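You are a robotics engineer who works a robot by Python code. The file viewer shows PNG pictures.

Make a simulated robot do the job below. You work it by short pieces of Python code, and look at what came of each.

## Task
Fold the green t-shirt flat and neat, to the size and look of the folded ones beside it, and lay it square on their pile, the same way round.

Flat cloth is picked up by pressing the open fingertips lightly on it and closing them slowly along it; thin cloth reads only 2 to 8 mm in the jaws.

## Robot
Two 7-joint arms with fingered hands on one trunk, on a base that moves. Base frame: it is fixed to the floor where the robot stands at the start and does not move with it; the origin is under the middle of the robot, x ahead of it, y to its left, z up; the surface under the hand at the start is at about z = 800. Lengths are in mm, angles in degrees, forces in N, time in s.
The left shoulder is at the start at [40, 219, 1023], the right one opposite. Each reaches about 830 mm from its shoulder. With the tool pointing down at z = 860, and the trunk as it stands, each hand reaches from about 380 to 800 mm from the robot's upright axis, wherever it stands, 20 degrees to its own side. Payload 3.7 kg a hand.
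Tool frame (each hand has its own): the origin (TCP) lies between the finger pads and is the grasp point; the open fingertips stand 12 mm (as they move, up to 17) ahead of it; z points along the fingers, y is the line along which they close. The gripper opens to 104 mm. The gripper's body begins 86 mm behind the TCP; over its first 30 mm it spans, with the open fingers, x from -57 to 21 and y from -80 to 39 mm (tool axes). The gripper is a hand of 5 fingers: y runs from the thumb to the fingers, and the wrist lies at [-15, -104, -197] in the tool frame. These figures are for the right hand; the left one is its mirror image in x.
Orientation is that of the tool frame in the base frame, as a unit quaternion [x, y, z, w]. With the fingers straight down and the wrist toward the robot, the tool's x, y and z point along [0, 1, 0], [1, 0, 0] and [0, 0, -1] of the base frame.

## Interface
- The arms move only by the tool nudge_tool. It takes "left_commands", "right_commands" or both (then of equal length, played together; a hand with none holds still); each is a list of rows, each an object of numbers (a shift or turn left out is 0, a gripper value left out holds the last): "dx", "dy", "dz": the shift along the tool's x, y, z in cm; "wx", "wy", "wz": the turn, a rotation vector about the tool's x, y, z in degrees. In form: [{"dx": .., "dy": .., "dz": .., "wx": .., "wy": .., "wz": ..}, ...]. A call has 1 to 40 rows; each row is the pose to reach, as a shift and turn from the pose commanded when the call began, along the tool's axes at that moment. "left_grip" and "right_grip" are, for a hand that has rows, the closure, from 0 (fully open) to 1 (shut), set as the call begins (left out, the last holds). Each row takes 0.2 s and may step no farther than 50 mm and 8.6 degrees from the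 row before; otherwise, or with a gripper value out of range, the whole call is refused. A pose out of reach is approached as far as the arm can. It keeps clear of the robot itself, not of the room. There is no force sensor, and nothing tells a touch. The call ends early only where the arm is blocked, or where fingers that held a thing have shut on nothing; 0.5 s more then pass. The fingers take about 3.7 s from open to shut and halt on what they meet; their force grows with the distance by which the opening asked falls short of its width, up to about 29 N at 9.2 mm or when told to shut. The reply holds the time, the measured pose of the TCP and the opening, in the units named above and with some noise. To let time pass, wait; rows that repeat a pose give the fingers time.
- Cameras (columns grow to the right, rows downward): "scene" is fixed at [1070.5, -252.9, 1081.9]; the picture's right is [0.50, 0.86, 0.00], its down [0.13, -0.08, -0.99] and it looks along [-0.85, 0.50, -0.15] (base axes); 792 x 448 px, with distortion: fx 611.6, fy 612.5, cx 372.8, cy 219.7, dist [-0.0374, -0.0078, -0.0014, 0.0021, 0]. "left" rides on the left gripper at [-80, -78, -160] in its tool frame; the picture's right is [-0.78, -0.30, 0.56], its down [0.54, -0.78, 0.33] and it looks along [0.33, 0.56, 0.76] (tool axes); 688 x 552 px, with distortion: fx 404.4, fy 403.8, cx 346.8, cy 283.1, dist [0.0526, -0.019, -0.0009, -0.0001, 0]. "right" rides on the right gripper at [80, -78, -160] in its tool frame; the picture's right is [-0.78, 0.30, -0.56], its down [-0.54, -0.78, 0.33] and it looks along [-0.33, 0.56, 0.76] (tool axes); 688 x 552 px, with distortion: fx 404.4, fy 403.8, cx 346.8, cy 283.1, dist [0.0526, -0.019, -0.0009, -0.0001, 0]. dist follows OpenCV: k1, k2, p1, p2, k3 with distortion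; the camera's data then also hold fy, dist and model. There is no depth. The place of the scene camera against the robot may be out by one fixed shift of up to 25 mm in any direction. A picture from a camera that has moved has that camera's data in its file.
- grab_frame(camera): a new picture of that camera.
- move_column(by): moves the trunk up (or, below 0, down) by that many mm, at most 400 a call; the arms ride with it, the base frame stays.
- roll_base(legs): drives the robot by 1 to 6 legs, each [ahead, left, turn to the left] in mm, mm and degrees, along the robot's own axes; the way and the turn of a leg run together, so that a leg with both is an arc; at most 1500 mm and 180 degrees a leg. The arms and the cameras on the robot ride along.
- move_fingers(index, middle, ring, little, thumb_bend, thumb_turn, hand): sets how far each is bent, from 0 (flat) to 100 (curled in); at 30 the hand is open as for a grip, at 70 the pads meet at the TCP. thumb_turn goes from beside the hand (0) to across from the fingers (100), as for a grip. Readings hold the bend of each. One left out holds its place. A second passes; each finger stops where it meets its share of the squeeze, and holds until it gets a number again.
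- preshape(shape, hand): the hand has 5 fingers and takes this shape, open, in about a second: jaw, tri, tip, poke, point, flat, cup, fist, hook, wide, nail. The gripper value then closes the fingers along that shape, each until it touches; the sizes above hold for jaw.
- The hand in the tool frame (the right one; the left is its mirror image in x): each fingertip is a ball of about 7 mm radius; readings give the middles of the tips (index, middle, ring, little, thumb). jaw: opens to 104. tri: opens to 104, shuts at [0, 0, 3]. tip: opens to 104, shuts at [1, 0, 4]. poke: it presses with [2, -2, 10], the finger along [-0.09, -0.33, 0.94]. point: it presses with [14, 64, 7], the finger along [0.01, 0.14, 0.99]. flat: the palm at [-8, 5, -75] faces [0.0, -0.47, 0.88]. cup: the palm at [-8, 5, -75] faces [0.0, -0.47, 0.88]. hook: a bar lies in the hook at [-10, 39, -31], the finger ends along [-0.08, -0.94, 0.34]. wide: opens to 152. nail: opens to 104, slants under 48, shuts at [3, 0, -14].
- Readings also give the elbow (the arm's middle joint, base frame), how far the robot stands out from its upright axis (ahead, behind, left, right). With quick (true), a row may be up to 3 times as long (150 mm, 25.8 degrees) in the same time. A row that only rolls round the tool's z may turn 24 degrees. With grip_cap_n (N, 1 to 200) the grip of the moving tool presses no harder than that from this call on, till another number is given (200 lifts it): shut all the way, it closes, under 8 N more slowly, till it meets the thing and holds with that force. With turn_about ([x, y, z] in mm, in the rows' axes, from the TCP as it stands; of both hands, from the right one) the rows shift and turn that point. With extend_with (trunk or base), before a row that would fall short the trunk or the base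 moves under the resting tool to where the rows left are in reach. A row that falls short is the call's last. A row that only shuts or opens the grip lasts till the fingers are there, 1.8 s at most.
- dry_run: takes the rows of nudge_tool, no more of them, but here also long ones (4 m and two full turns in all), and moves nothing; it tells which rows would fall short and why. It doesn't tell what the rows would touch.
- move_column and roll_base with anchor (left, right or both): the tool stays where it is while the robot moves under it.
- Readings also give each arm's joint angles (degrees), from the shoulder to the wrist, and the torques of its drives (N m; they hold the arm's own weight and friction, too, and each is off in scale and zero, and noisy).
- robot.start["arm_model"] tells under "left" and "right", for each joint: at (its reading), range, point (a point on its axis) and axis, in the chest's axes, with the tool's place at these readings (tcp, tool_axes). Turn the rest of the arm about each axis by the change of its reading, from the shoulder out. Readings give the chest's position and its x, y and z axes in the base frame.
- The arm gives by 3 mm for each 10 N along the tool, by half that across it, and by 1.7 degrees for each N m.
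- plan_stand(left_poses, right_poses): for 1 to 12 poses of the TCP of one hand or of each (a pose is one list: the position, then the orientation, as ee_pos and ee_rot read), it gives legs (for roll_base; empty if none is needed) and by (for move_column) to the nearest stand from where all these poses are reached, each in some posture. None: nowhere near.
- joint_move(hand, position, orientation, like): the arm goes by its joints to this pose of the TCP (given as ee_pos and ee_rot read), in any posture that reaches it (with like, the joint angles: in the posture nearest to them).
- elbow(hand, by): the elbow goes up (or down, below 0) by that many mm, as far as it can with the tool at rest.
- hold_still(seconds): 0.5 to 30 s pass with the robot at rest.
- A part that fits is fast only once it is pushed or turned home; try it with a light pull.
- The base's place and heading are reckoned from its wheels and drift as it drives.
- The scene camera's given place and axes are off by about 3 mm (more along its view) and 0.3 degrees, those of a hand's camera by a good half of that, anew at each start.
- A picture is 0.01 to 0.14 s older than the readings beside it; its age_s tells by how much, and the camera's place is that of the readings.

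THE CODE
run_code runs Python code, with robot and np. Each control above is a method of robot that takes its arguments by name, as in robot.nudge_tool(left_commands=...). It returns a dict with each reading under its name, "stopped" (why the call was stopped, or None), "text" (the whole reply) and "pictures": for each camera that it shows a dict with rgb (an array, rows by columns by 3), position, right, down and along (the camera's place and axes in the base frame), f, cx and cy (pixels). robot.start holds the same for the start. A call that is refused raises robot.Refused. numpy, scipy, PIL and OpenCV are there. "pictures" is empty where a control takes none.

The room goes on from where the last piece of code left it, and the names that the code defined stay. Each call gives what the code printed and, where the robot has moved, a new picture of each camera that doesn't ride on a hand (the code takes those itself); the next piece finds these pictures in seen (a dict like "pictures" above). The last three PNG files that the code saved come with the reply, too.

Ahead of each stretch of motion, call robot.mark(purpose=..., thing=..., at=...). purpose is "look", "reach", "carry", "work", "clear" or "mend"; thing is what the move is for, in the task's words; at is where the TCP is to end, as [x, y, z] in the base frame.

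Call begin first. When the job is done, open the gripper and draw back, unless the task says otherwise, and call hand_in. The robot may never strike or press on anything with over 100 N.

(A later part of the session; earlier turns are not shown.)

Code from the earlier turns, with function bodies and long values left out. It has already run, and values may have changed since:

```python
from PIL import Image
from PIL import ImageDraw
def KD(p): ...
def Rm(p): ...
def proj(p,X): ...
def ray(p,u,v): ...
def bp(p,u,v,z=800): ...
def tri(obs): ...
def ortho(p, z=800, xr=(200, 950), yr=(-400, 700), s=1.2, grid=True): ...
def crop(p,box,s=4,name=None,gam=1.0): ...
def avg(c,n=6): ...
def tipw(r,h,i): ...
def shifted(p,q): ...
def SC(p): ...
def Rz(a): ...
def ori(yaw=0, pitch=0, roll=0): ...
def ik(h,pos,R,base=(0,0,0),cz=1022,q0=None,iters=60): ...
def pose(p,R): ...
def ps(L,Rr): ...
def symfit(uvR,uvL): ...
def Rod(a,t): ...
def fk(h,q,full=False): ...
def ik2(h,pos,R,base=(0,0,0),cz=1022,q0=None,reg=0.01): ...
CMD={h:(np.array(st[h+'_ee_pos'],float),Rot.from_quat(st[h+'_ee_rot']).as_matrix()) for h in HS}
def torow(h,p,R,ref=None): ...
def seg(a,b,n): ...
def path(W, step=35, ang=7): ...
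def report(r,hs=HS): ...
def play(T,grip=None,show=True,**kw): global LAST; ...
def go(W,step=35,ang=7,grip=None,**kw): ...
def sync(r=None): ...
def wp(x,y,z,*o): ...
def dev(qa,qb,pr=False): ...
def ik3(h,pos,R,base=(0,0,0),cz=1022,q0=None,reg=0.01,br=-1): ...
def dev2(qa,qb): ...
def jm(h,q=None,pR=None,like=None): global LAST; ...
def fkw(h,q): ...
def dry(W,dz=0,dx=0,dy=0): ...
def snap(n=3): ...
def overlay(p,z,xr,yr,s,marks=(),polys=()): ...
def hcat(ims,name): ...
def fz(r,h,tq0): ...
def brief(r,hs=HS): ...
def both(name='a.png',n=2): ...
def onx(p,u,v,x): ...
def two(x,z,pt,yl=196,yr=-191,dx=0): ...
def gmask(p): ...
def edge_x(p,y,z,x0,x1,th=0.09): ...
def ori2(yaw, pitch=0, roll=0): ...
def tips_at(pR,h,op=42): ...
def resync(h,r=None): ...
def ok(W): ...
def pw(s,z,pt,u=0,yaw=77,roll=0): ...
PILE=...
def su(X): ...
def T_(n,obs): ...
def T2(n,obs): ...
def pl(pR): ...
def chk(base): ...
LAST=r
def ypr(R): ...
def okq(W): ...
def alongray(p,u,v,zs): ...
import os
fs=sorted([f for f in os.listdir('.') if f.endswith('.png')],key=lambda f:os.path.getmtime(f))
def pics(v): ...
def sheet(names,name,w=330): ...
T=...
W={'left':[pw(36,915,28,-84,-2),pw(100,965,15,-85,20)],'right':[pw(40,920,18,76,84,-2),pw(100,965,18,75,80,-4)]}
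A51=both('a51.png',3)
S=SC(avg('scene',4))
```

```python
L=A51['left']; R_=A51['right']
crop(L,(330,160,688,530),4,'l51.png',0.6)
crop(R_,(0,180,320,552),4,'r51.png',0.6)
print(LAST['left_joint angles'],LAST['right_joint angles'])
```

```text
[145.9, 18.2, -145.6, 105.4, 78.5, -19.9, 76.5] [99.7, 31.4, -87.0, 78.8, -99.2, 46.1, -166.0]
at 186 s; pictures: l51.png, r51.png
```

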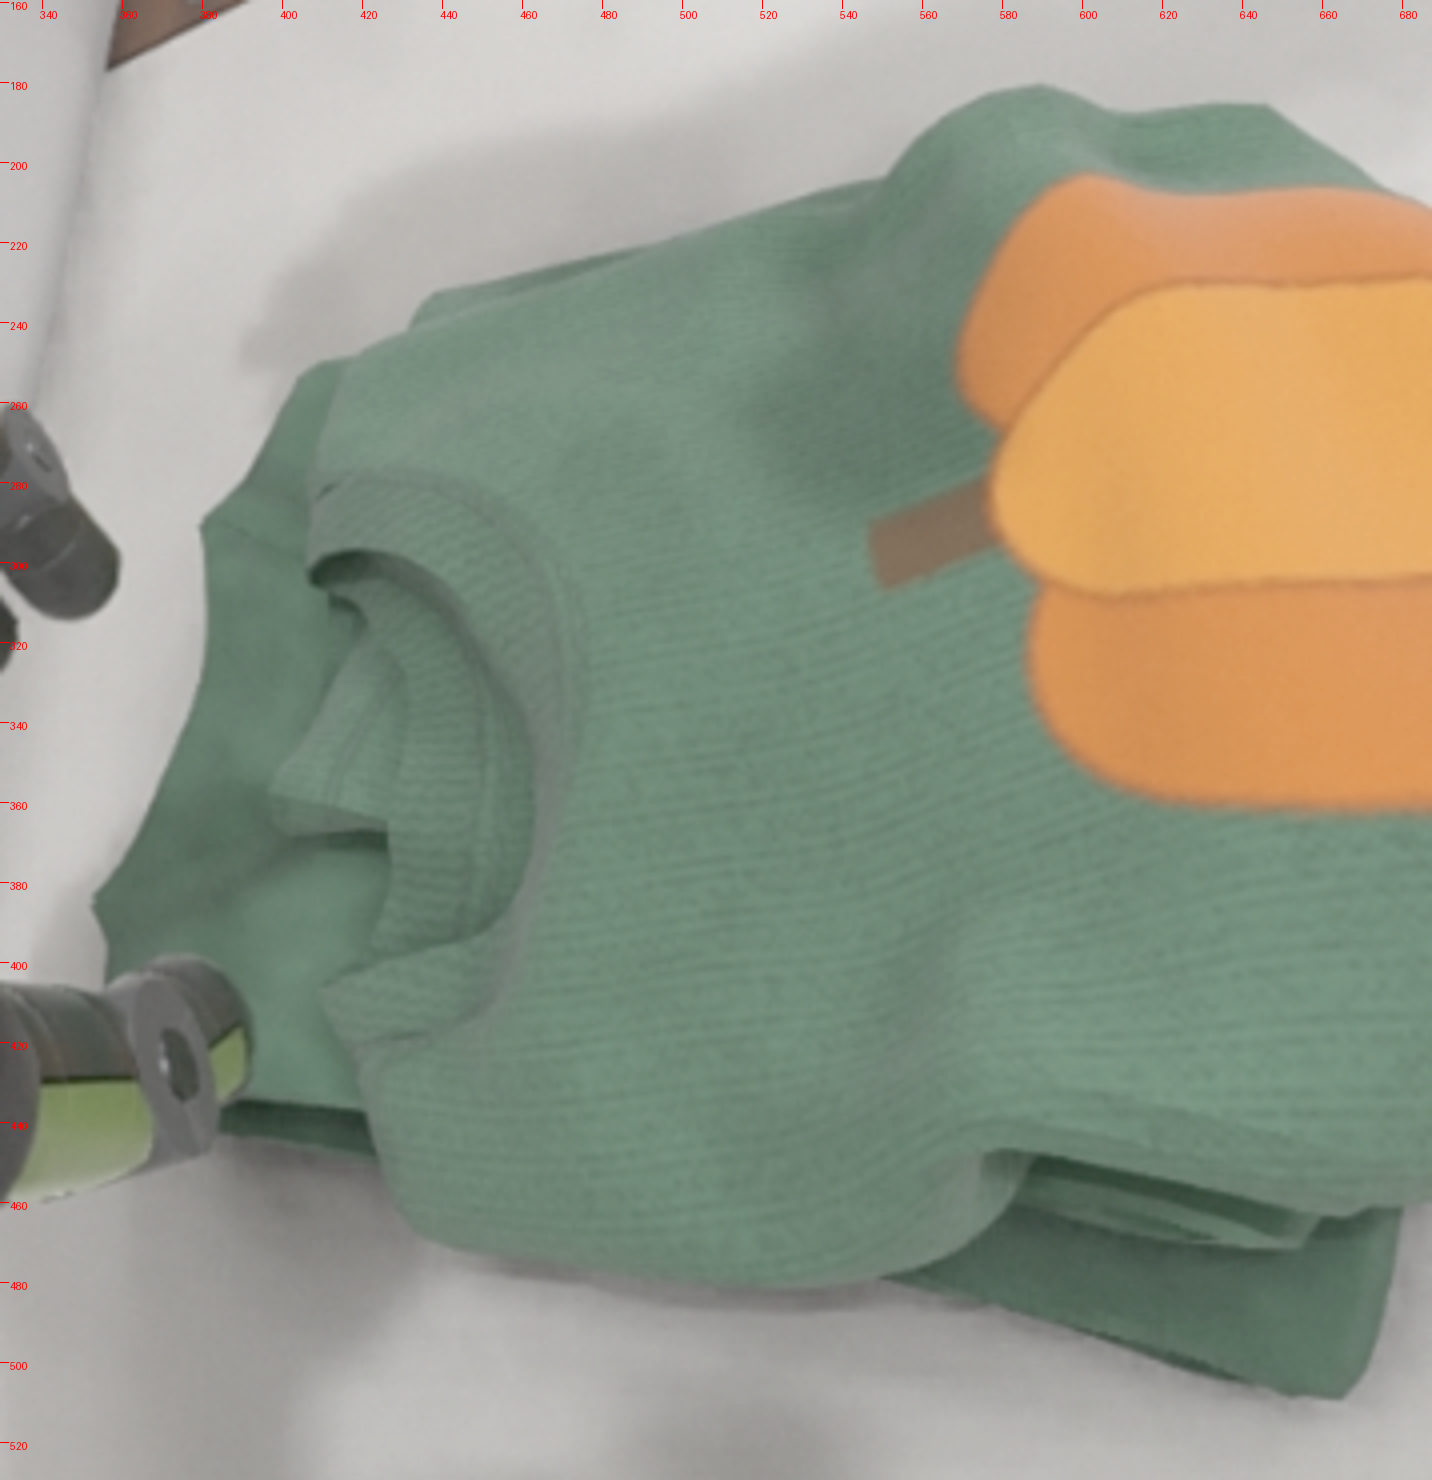

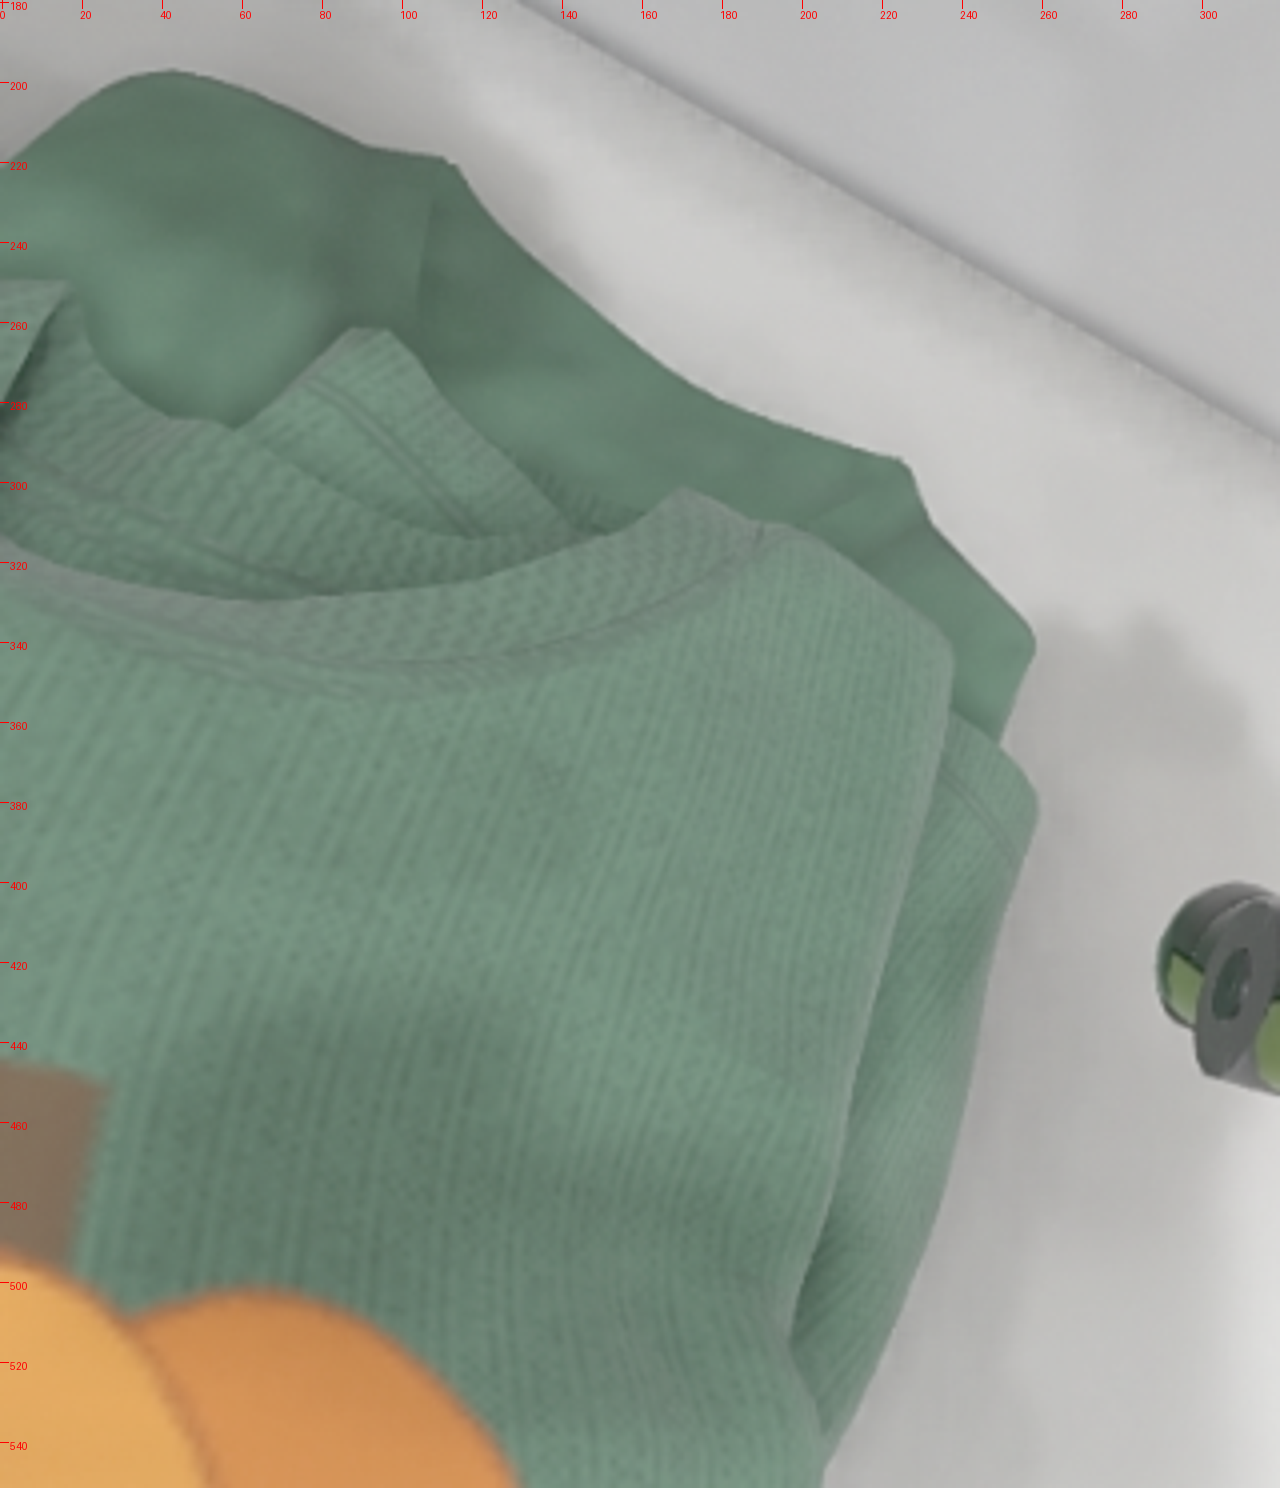

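```python
T2('far shoulder',[(L,418,249),(R_,237,342)])
T2('far shoulder S',[(S,647,276),(R_,237,342)])
T2('far collar tip',[(L,406,302),(R_,170,301)])
T2('near collar tip',[(L,410,408),(R_,17,250)])
T2('hem corner centre',[(L,397,357),(R_,92,262)])
T2('hem far',[(L,438,233),(R_,259,381)])
T2('hem far S',[(S,663,321),(R_,259,381)])
T2('stem',[(L,547,291),(R_,27,450)])
T2('pile far collar tip',[(L,380,291),(R_,225,294)])
T2('pile near collar tip',[(L,352,386),(R_,110,219)])
T2('pile far shoulder',[(L,405,253),(R_,258,339)])
for z in [850,860,870,880]: print(z,[su(bp(L,u,v,z)).tolist() for u,v in [(420,422),(432,466),(520,481),(585,450)]])
im=overlay(L,862,(330,640),(270,590),4,polys=[PILE]); im.save('o51.png')
```

```text
far shoulder [156.  56. 869.] [array([1.8, 0.5]), array([ 1.4, -1.9])]
far shoulder S [158.  57. 863.] [array([ 0.3, -0.2]), array([-0.6,  0.4])]
far collar tip [157.   5. 866.] [array([1.4, 0.4]), array([ 1.2, -1.4])]
near collar tip [143. -75. 849.] [array([0.6, 0.2]), array([ 0.6, -0.6])]
hem corner centre [152. -42. 864.] [array([2.1, 0.6]), array([ 1.9, -2.1])]
hem far [157.  92. 846.] [array([2.2, 0.5]), array([ 1.6, -2.4])]
hem far S [165.  97. 817.] [array([ 6.4, -4.3]), array([-10.5,   7.6])]
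stem [ 43.  -7. 886.] [array([1.8, 0.1]), array([ 1.9, -2.4])]
pile far collar tip [218.  40. 836.] [array([0.5, 0.2]), array([ 0.4, -0.5])]
pile near collar tip [217. -59. 835.] [array([1.3, 0.4]), array([ 1.1, -1.2])]
pile far shoulder [197.  81. 838.] [array([1.6, 0.5]), array([ 1.2, -1.7])]
850 [[132.0, -84.0, 850.0], [117.0, -110.0, 850.0], [62.0, -106.0, 850.0], [31.0, -84.0, 850.0]]
860 [[126.0, -86.0, 860.0], [111.0, -111.0, 860.0], [58.0, -108.0, 860.0], [29.0, -86.0, 860.0]]
870 [[119.0, -88.0, 870.0], [105.0, -112.0, 870.0], [55.0, -109.0, 870.0], [26.0, -88.0, 870.0]]
880 [[112.0, -91.0, 880.0], [99.0, -114.0, 880.0], [51.0, -110.0, 880.0], [24.0, -91.0, 880.0]]
at 186 s; pictures: o51.png
```

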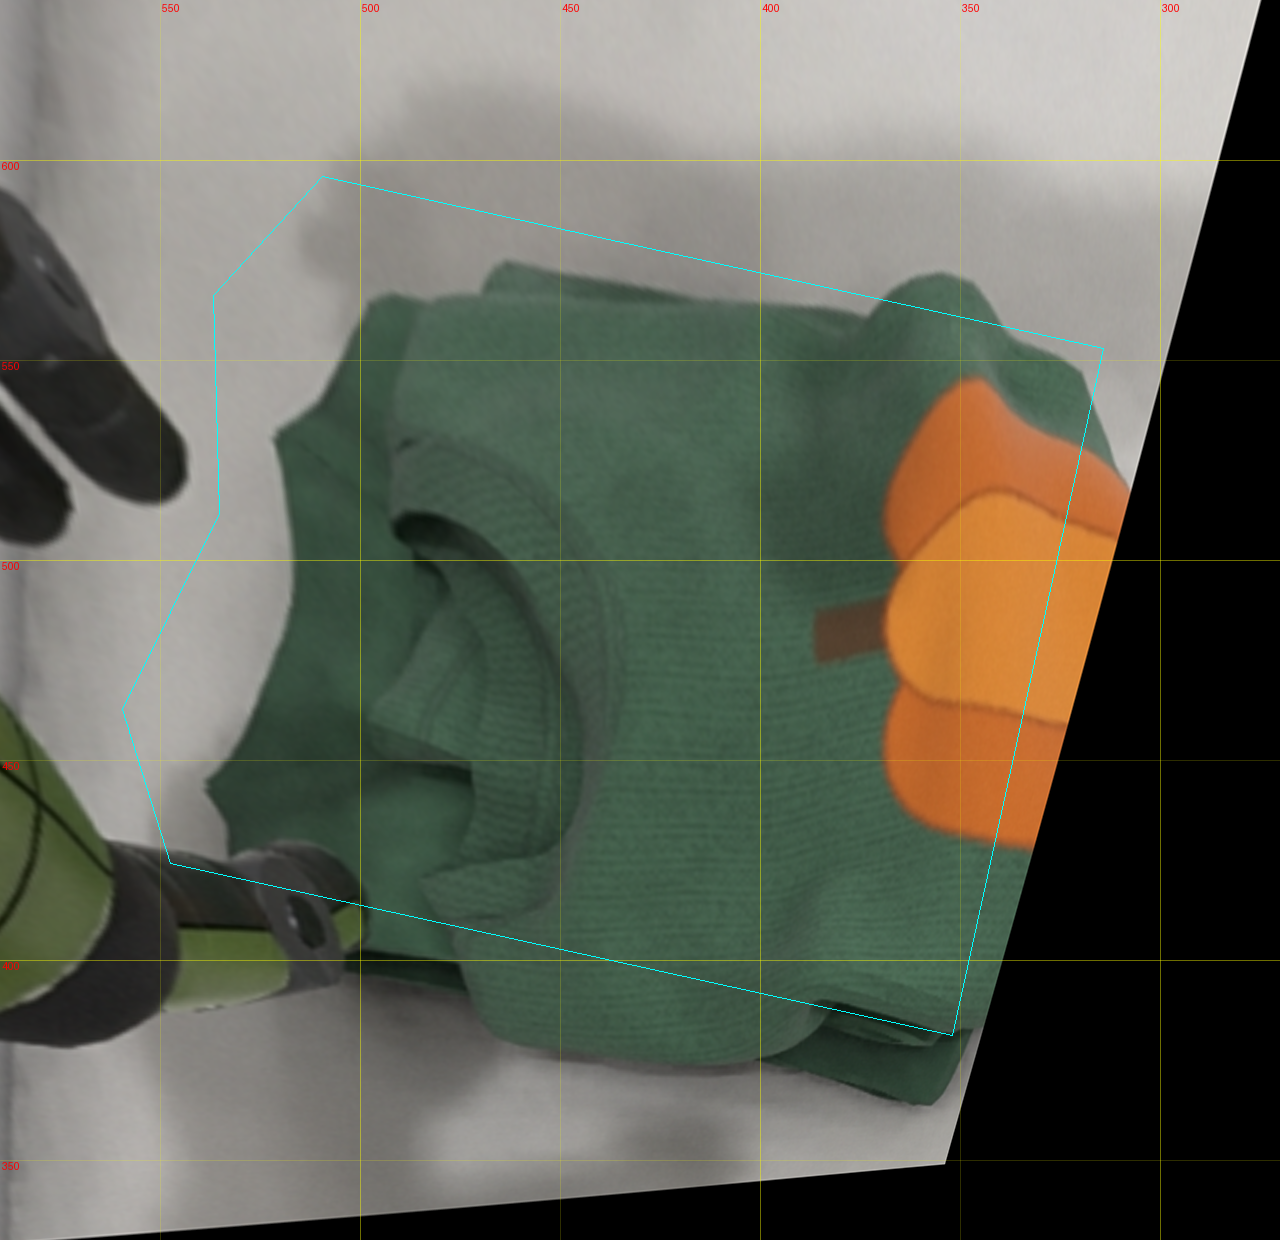

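```python
GL=pw(116,848,15,-99,42); GR=pw(146,861,8,42,78,-4)
print([su(t).tolist() for t in tips_at(GL,'left',44)]); print([su(t).tolist() for t in tips_at(GR,'right',43)])
def openpath(yl,yr,pl_,pr_):
    return {'left':[GL,pw(95,890,15,-90,42),pw(20,915,pl_,-75,42),pw(-90,890,pl_,-70,yl),pw(-200,822,pl_,-70,yl)],
            'right':[GR,pw(115,900,10,52,78,-4),pw(25,920,pr_,68,78,-4),pw(-88,895,pr_,72,yr,-4),pw(-200,828,pr_,72,yr,-4)]}
for a in [(42,78,20,20),(30,70,20,20),(20,70,15,15),(10,60,10,10)]:
    print(a,ok(openpath(*a)))
```

```text
[[136.0, -77.0, 852.0], [146.0, -91.0, 852.0], [156.0, -104.0, 856.0], [164.0, -118.0, 868.0], [94.0, -115.0, 838.0]]
[[175.0, 36.0, 861.0], [175.0, 53.0, 862.0], [176.0, 69.0, 867.0], [176.0, 84.0, 880.0], [118.0, 42.0, 854.0]]
(42, 78, 20, 20) True
(30, 70, 20, 20) True
(20, 70, 15, 15) True
(10, 60, 10, 10) True
at 186 s; pictures: scene
```

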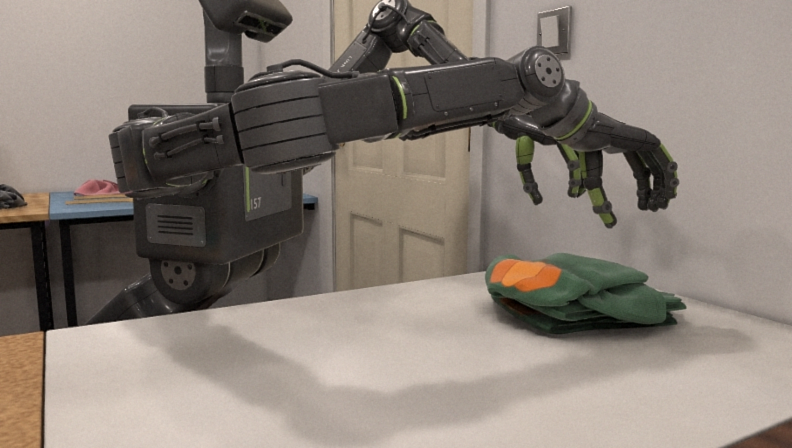

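```python
GL=pw(114,849,15,-97,42); GR=pw(143,864,6,42,78,-4)
robot.mark(purpose='mend',thing='green t-shirt, shoulder corners of the top half',at=GR[0].tolist())
W={'left':[pw(112,885,15,-100,42),GL],'right':[pw(143,900,8,43,78,-4),GR]}
if ok(W):
    r=go(W,step=[22,12],show=False); print(r['stopped'],r['left_ee_pos'],r['right_ee_pos'],r['left_elbow'],r['left_joint angles'])
    A52=both('a52.png',2)
    S=SC(avg('scene',3)); crop(S,(460,220,720,350),6,'s52.png',0.65)
```

```text
None [394.9, 469.3, 850.0] [537.1, 467.9, 868.7] [35.9, 488.1, 1153.1] [118.1, 24.5, -126.9, 108.9, 47.7, -58.3, 104.7]
at 190 s; pictures: scene, a52.png, s52.png
```

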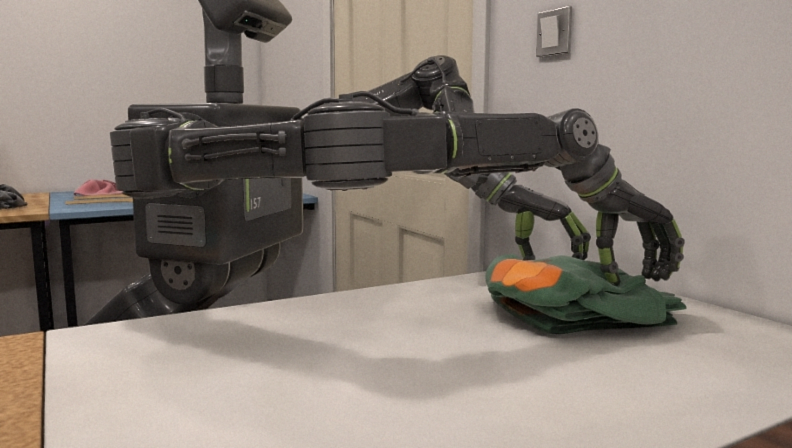

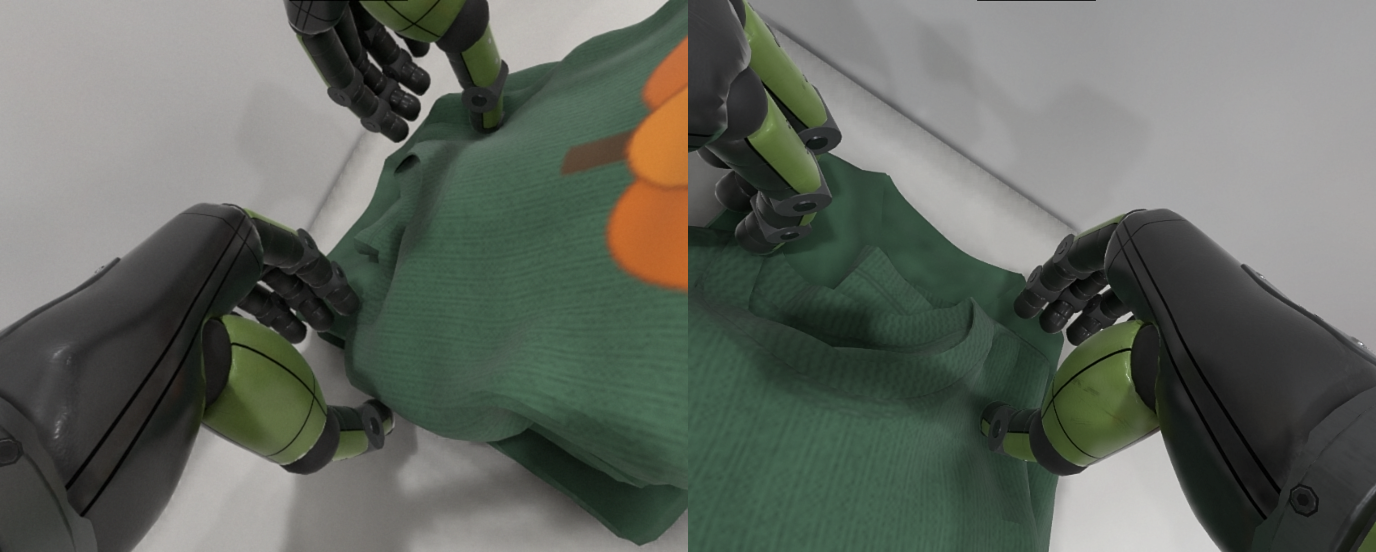

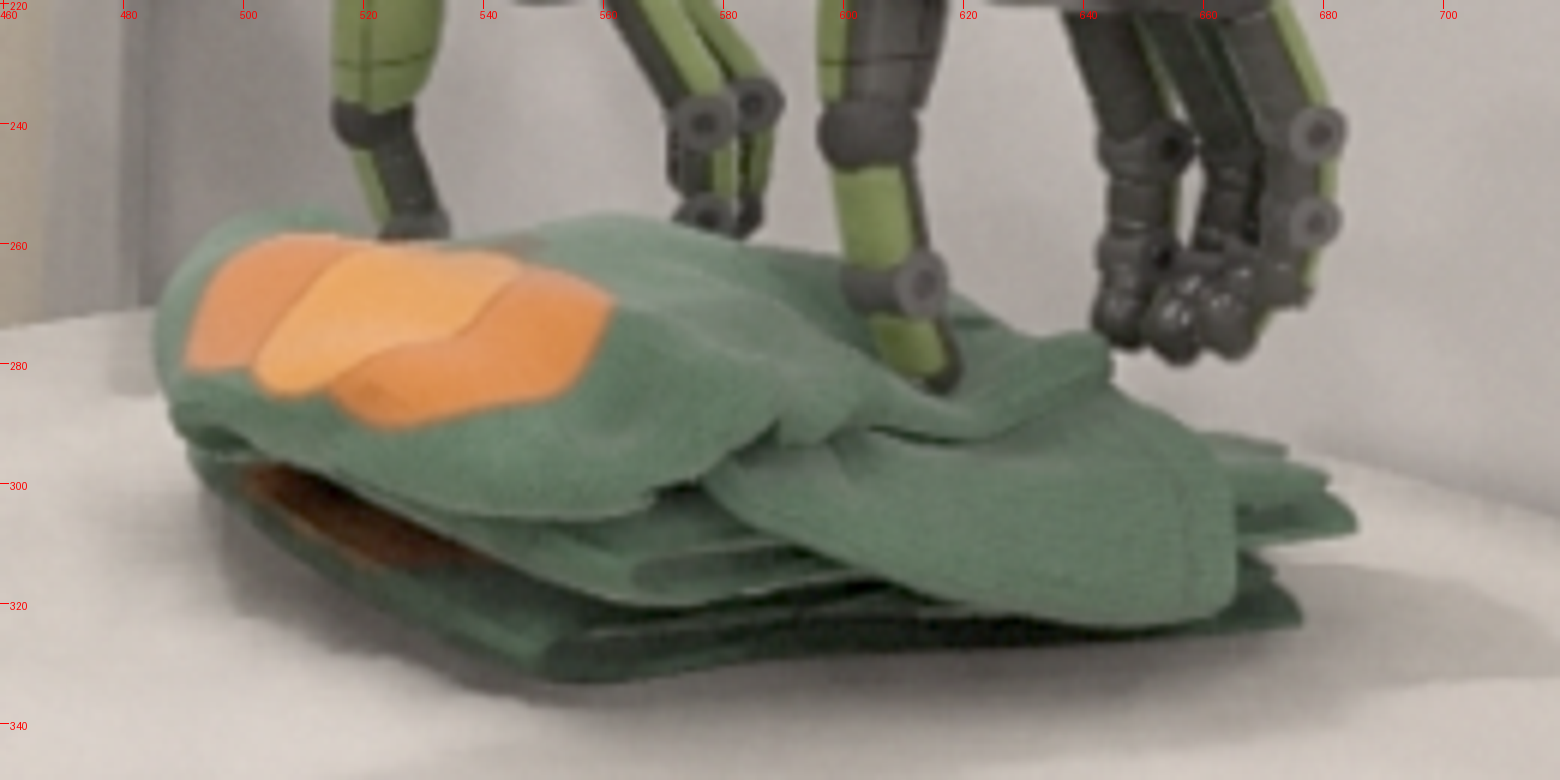

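```python
GR2=pw(141,865,-3,42,76,-4); GL2=pw(112,848,13,-96,42)
good=ok({'left':[GL2],'right':[GR2]})
if not good:
    GR2=pw(141,865,1,42,74,-4); good=ok({'left':[GL2],'right':[GR2]})
if good:
    T=path({'left':[GL2],'right':[GR2]},10,5); T={h:T[h]+[T[h][-1]]*9 for h in T}
    r=play(T,grip=1,show=False); print(r['stopped'],r['left_ee_pos'],r['right_ee_pos'],r['left_opening'],r['right_opening'])
    W={'left':[pw(92,892,15,-88,42)],'right':[pw(112,905,8,52,77,-4)]}
    if ok(W):
        r=go(W,step=12,show=False); print(r['stopped'],r['left_opening'],r['right_opening'])
    A53=both('a53.png',2)
    S=SC(avg('scene',3)); crop(S,(460,200,720,350),6,'s53.png',0.65)
```

```text
None [394.7, 466.2, 852.1] [537.3, 464.9, 866.4] 0.0 0.0
None 0.0 0.0
at 199 s; pictures: scene, a53.png, s53.png
```

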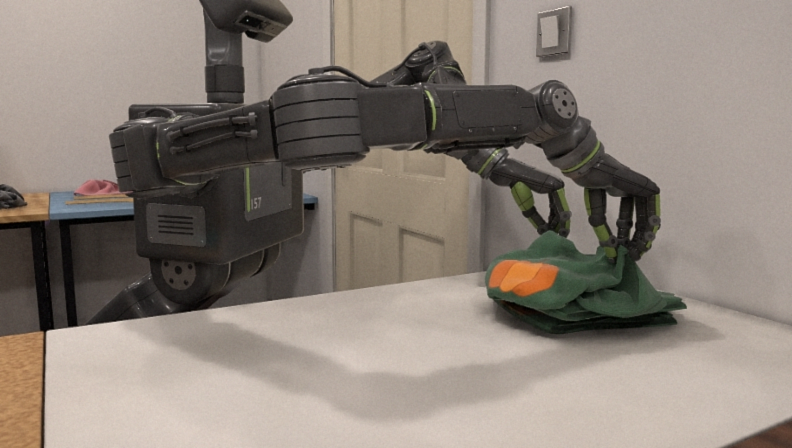

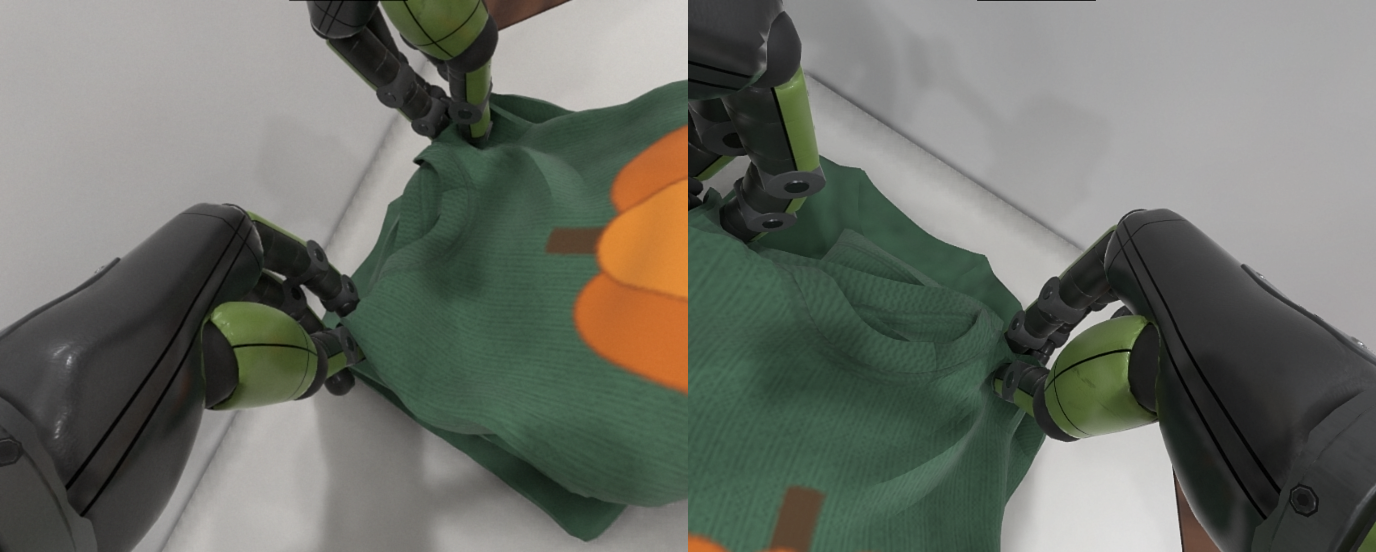

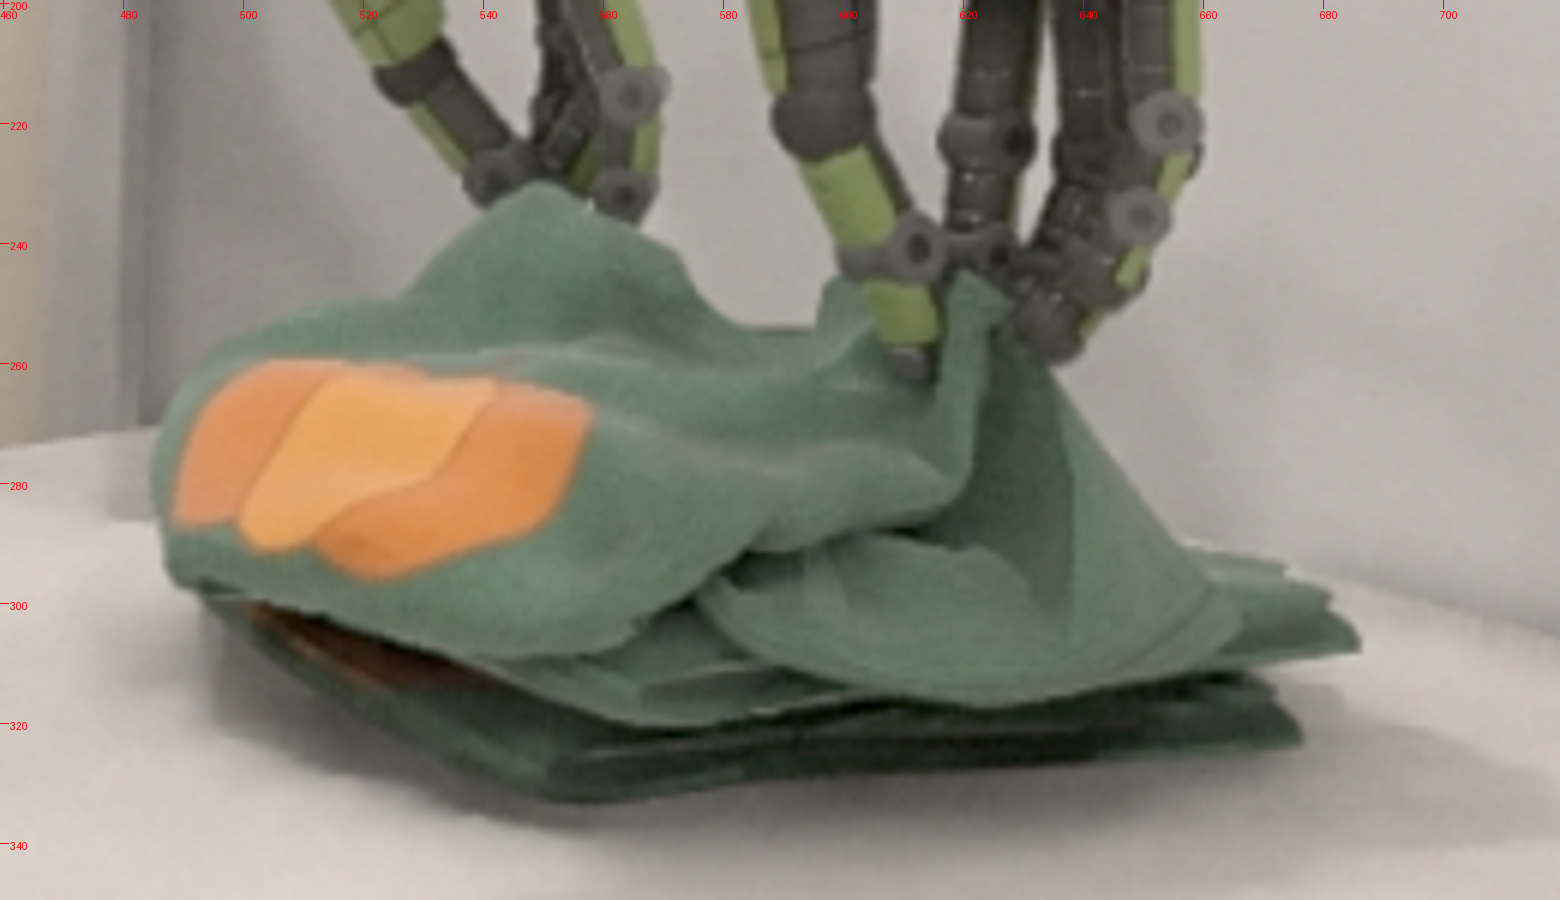

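```python
print(LAST['left_fingertips'],LAST['left_bend'])
r=play({'right':[CMD['right']]*5},grip=0.70,show=False); print(r['right_opening'])
A54=both('a54.png',2)
S=SC(avg('scene',3)); crop(S,(460,200,720,350),6,'s54.png',0.65)
```

```text
[[-7.9, 17.5, 3.7], [9.7, -8.3, -0.9], [28.5, 1.3, -0.3], [42.8, 2.9, -11.5], [-0.9, 5.0, 1.1]] [61.0, 75.0, 71.0, 71.0, 70.0, 100.0]
31.9
at 201 s; pictures: scene, a54.png, s54.png
```

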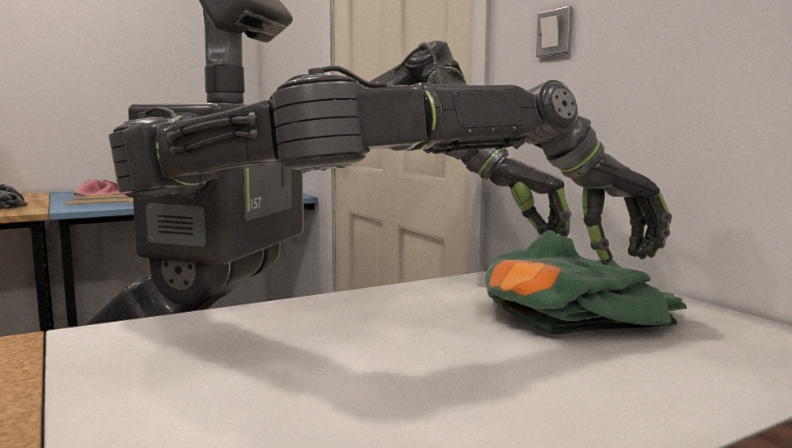

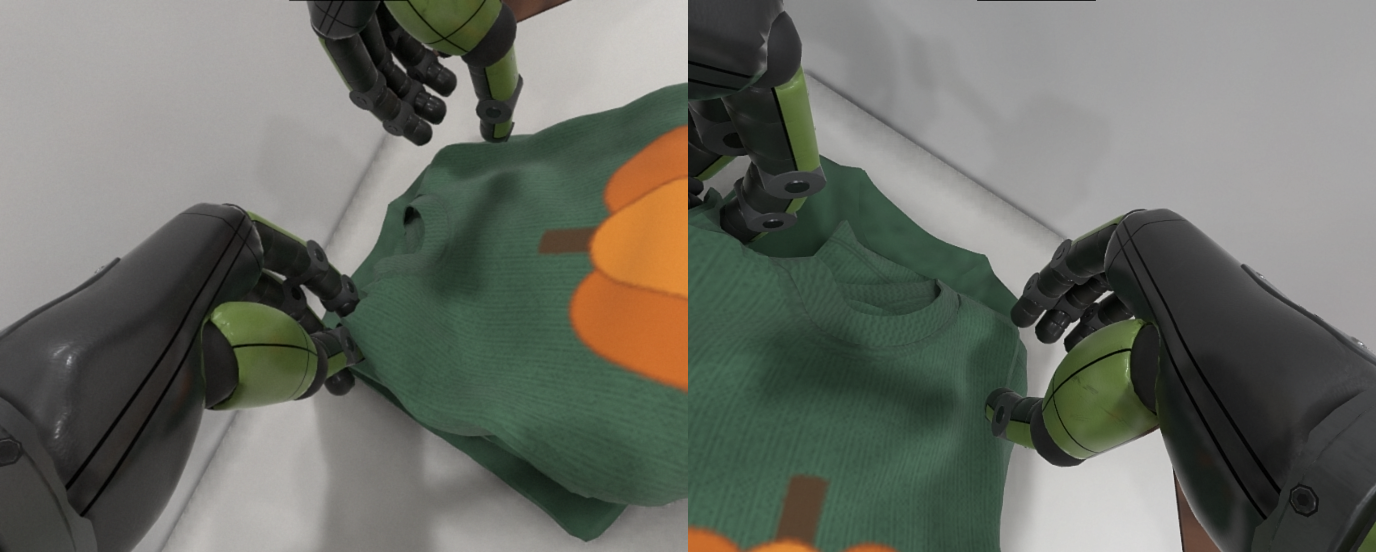

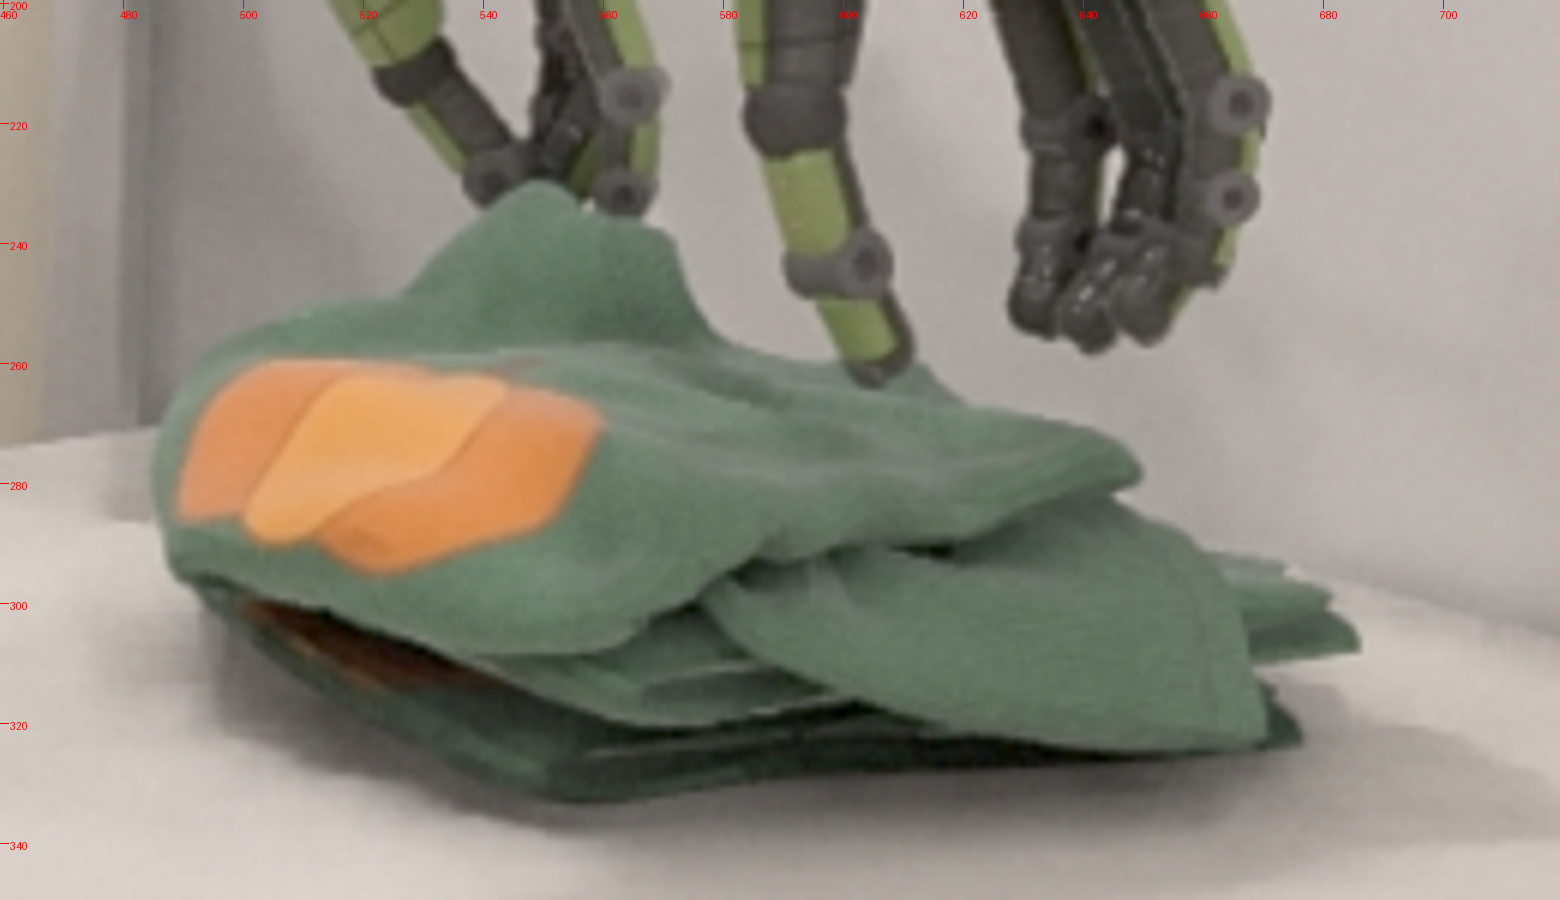

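```python
T2('far shoulder',[(S,649,277),(A54['right'],326,318)])
G=pw(143,874,-4,46,76,-4)
W={'right':[pw(140,890,0,47,76,-4),G]}
if ok(W):
    r=go(W,step=[15,8],show=False); print(r['right_ee_pos'])
    Sa=SC(avg('scene',2))
    r=play({'right':[G]*8},grip=1,show=False); print(r['right_ee_pos'],r['right_opening'],r['right_fingertips'])
    r=go({'right':[pw(116,908,8,52,77,-4)]},step=12,show=False)
    A55=both('a55.png',2)
    S=SC(avg('scene',3)); hcat([crop(Sa,(560,220,700,340),6,None,0.65),crop(S,(560,220,700,340),6,None,0.65)],'s55.png')
```

```text
far shoulder [160.  61. 863.] [array([ 0.7, -0.6]), array([-1.6,  1. ])]
right hand would fall short: row 2 (row 2: joint 7 at its end (1 is at the shoulder); short by 10.0 mm and 2.0 degrees; another posture of the arm reaches the last pose; with extend_with the robot looks for a place from
at 201 s; pictures: scene
```

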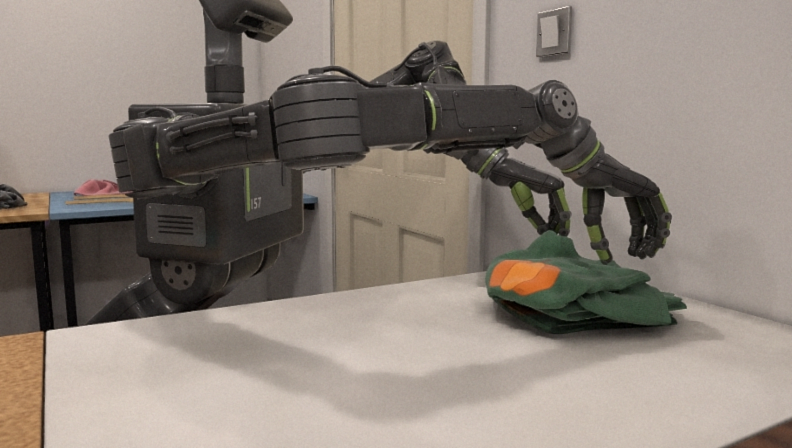

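```python
G=pw(144,874,-2,47,70,-5)
W={'right':[pw(141,890,1,48,71,-5),G]}
if ok(W):
    r=go(W,step=[15,8],show=False); print(r['right_ee_pos'])
    Sa=SC(avg('scene',2))
    r=play({'right':[G]*8},grip=1,show=False); print(r['right_ee_pos'],r['right_opening'],r['right_fingertips'])
    r=go({'right':[pw(116,908,8,52,75,-4)]},step=12,show=False)
    A55=both('a55.png',2)
    S=SC(avg('scene',3)); hcat([crop(Sa,(560,220,700,340),6,None,0.65),crop(S,(560,220,700,340),6,None,0.65)],'s55.png')
```

```text
[542.8, 466.9, 874.1]
[542.9, 466.8, 874.4] 0.0 [[7.1, 5.4, 5.6], [-10.9, 2.6, 4.8], [-28.5, -0.4, 0.6], [-43.1, 1.6, -11.7], [1.0, -5.6, 4.2]]
at 209 s; pictures: scene, a55.png, s55.png
```

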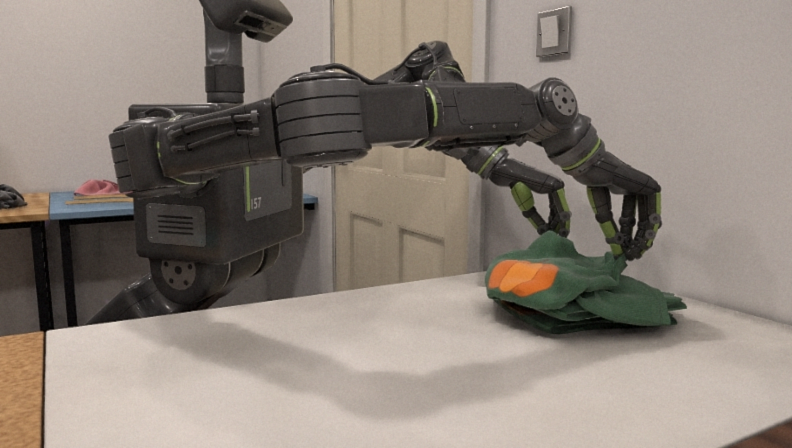

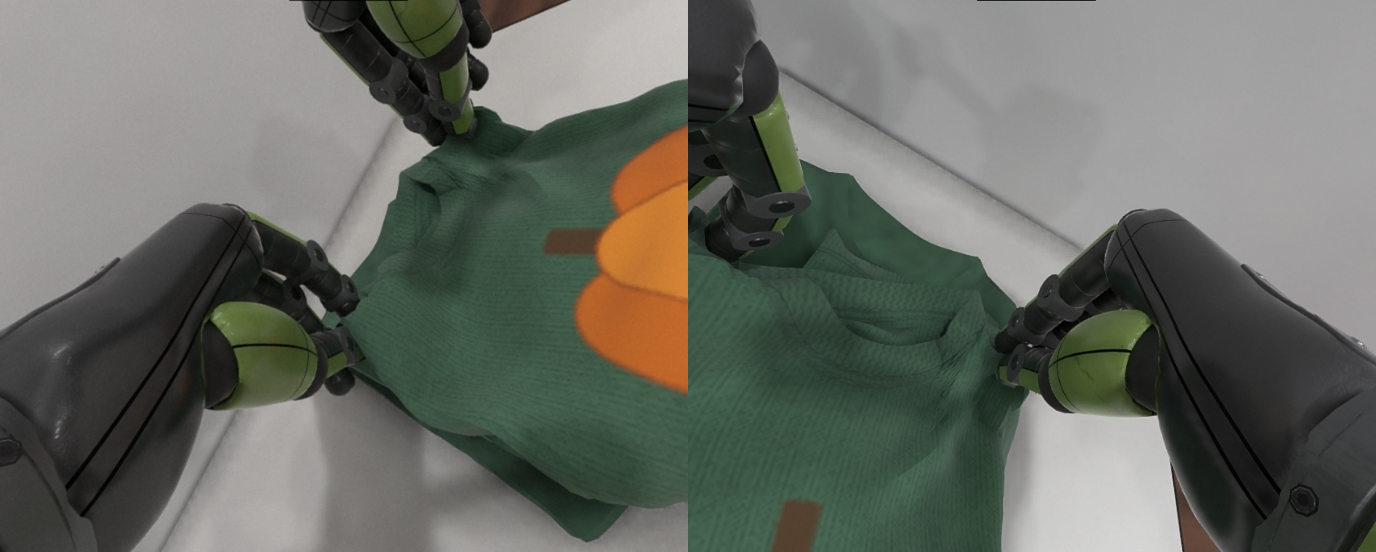

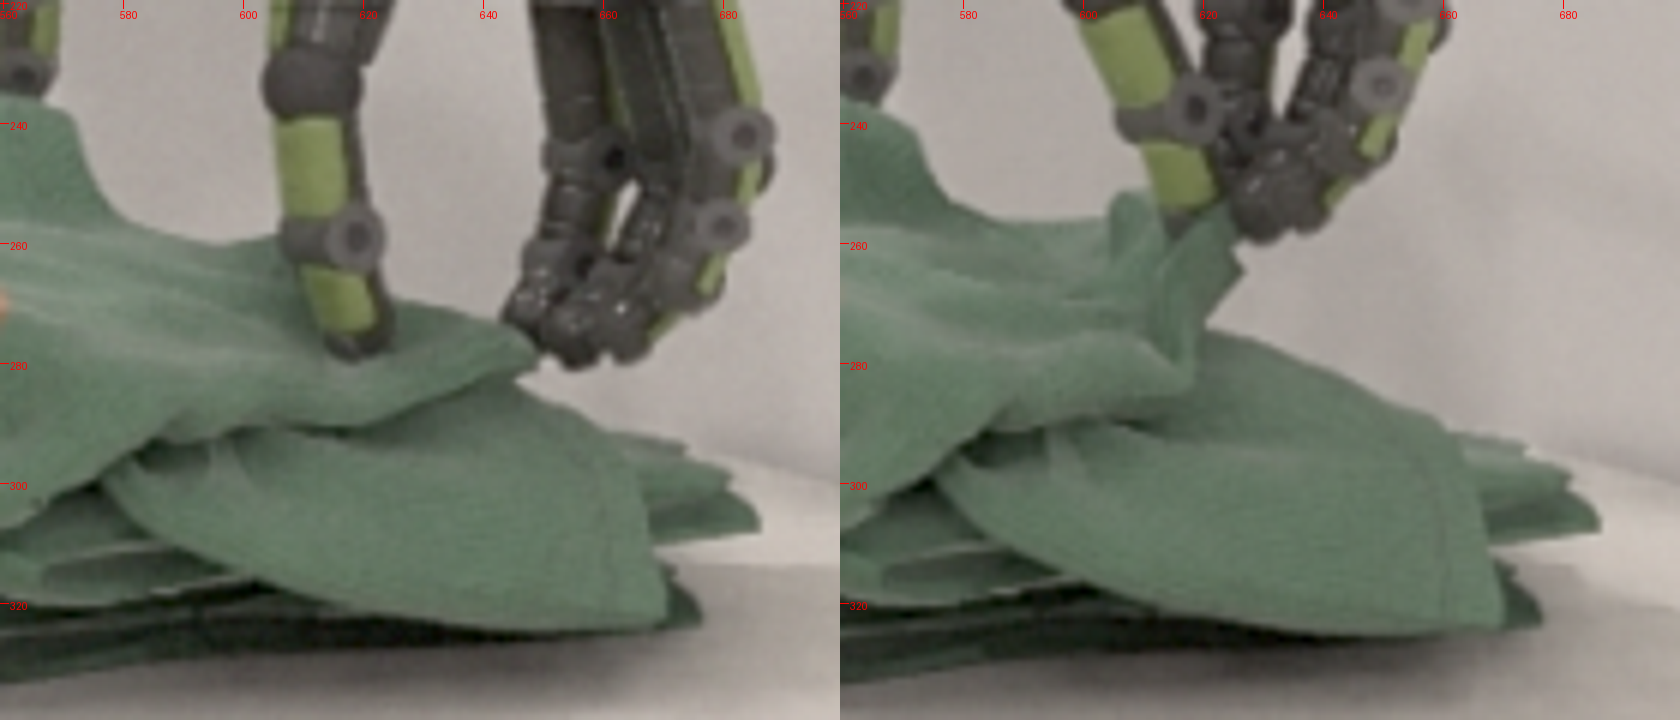

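```python
robot.mark(purpose='mend',thing='green t-shirt: open the top half onto the table',at=pw(-205,828,15,72)[0].tolist())
W={'left':[pw(55,960,18,-80,42),pw(-20,990,20,-73,42),pw(-90,975,20,-72,40)],
   'right':[pw(68,968,15,62,76,-4),pw(-18,995,20,71,77,-4),pw(-90,980,20,74,77,-4)]}
if ok(W):
    r=go(W,step=22,show=False); print(r['stopped'])
    A56=both('a56.png',2)
    S=SC(avg('scene',3)); crop(S,(420,150,720,350),5,'s56.png',0.65)
```

```text
None
at 213 s; pictures: scene, a56.png, s56.png
```

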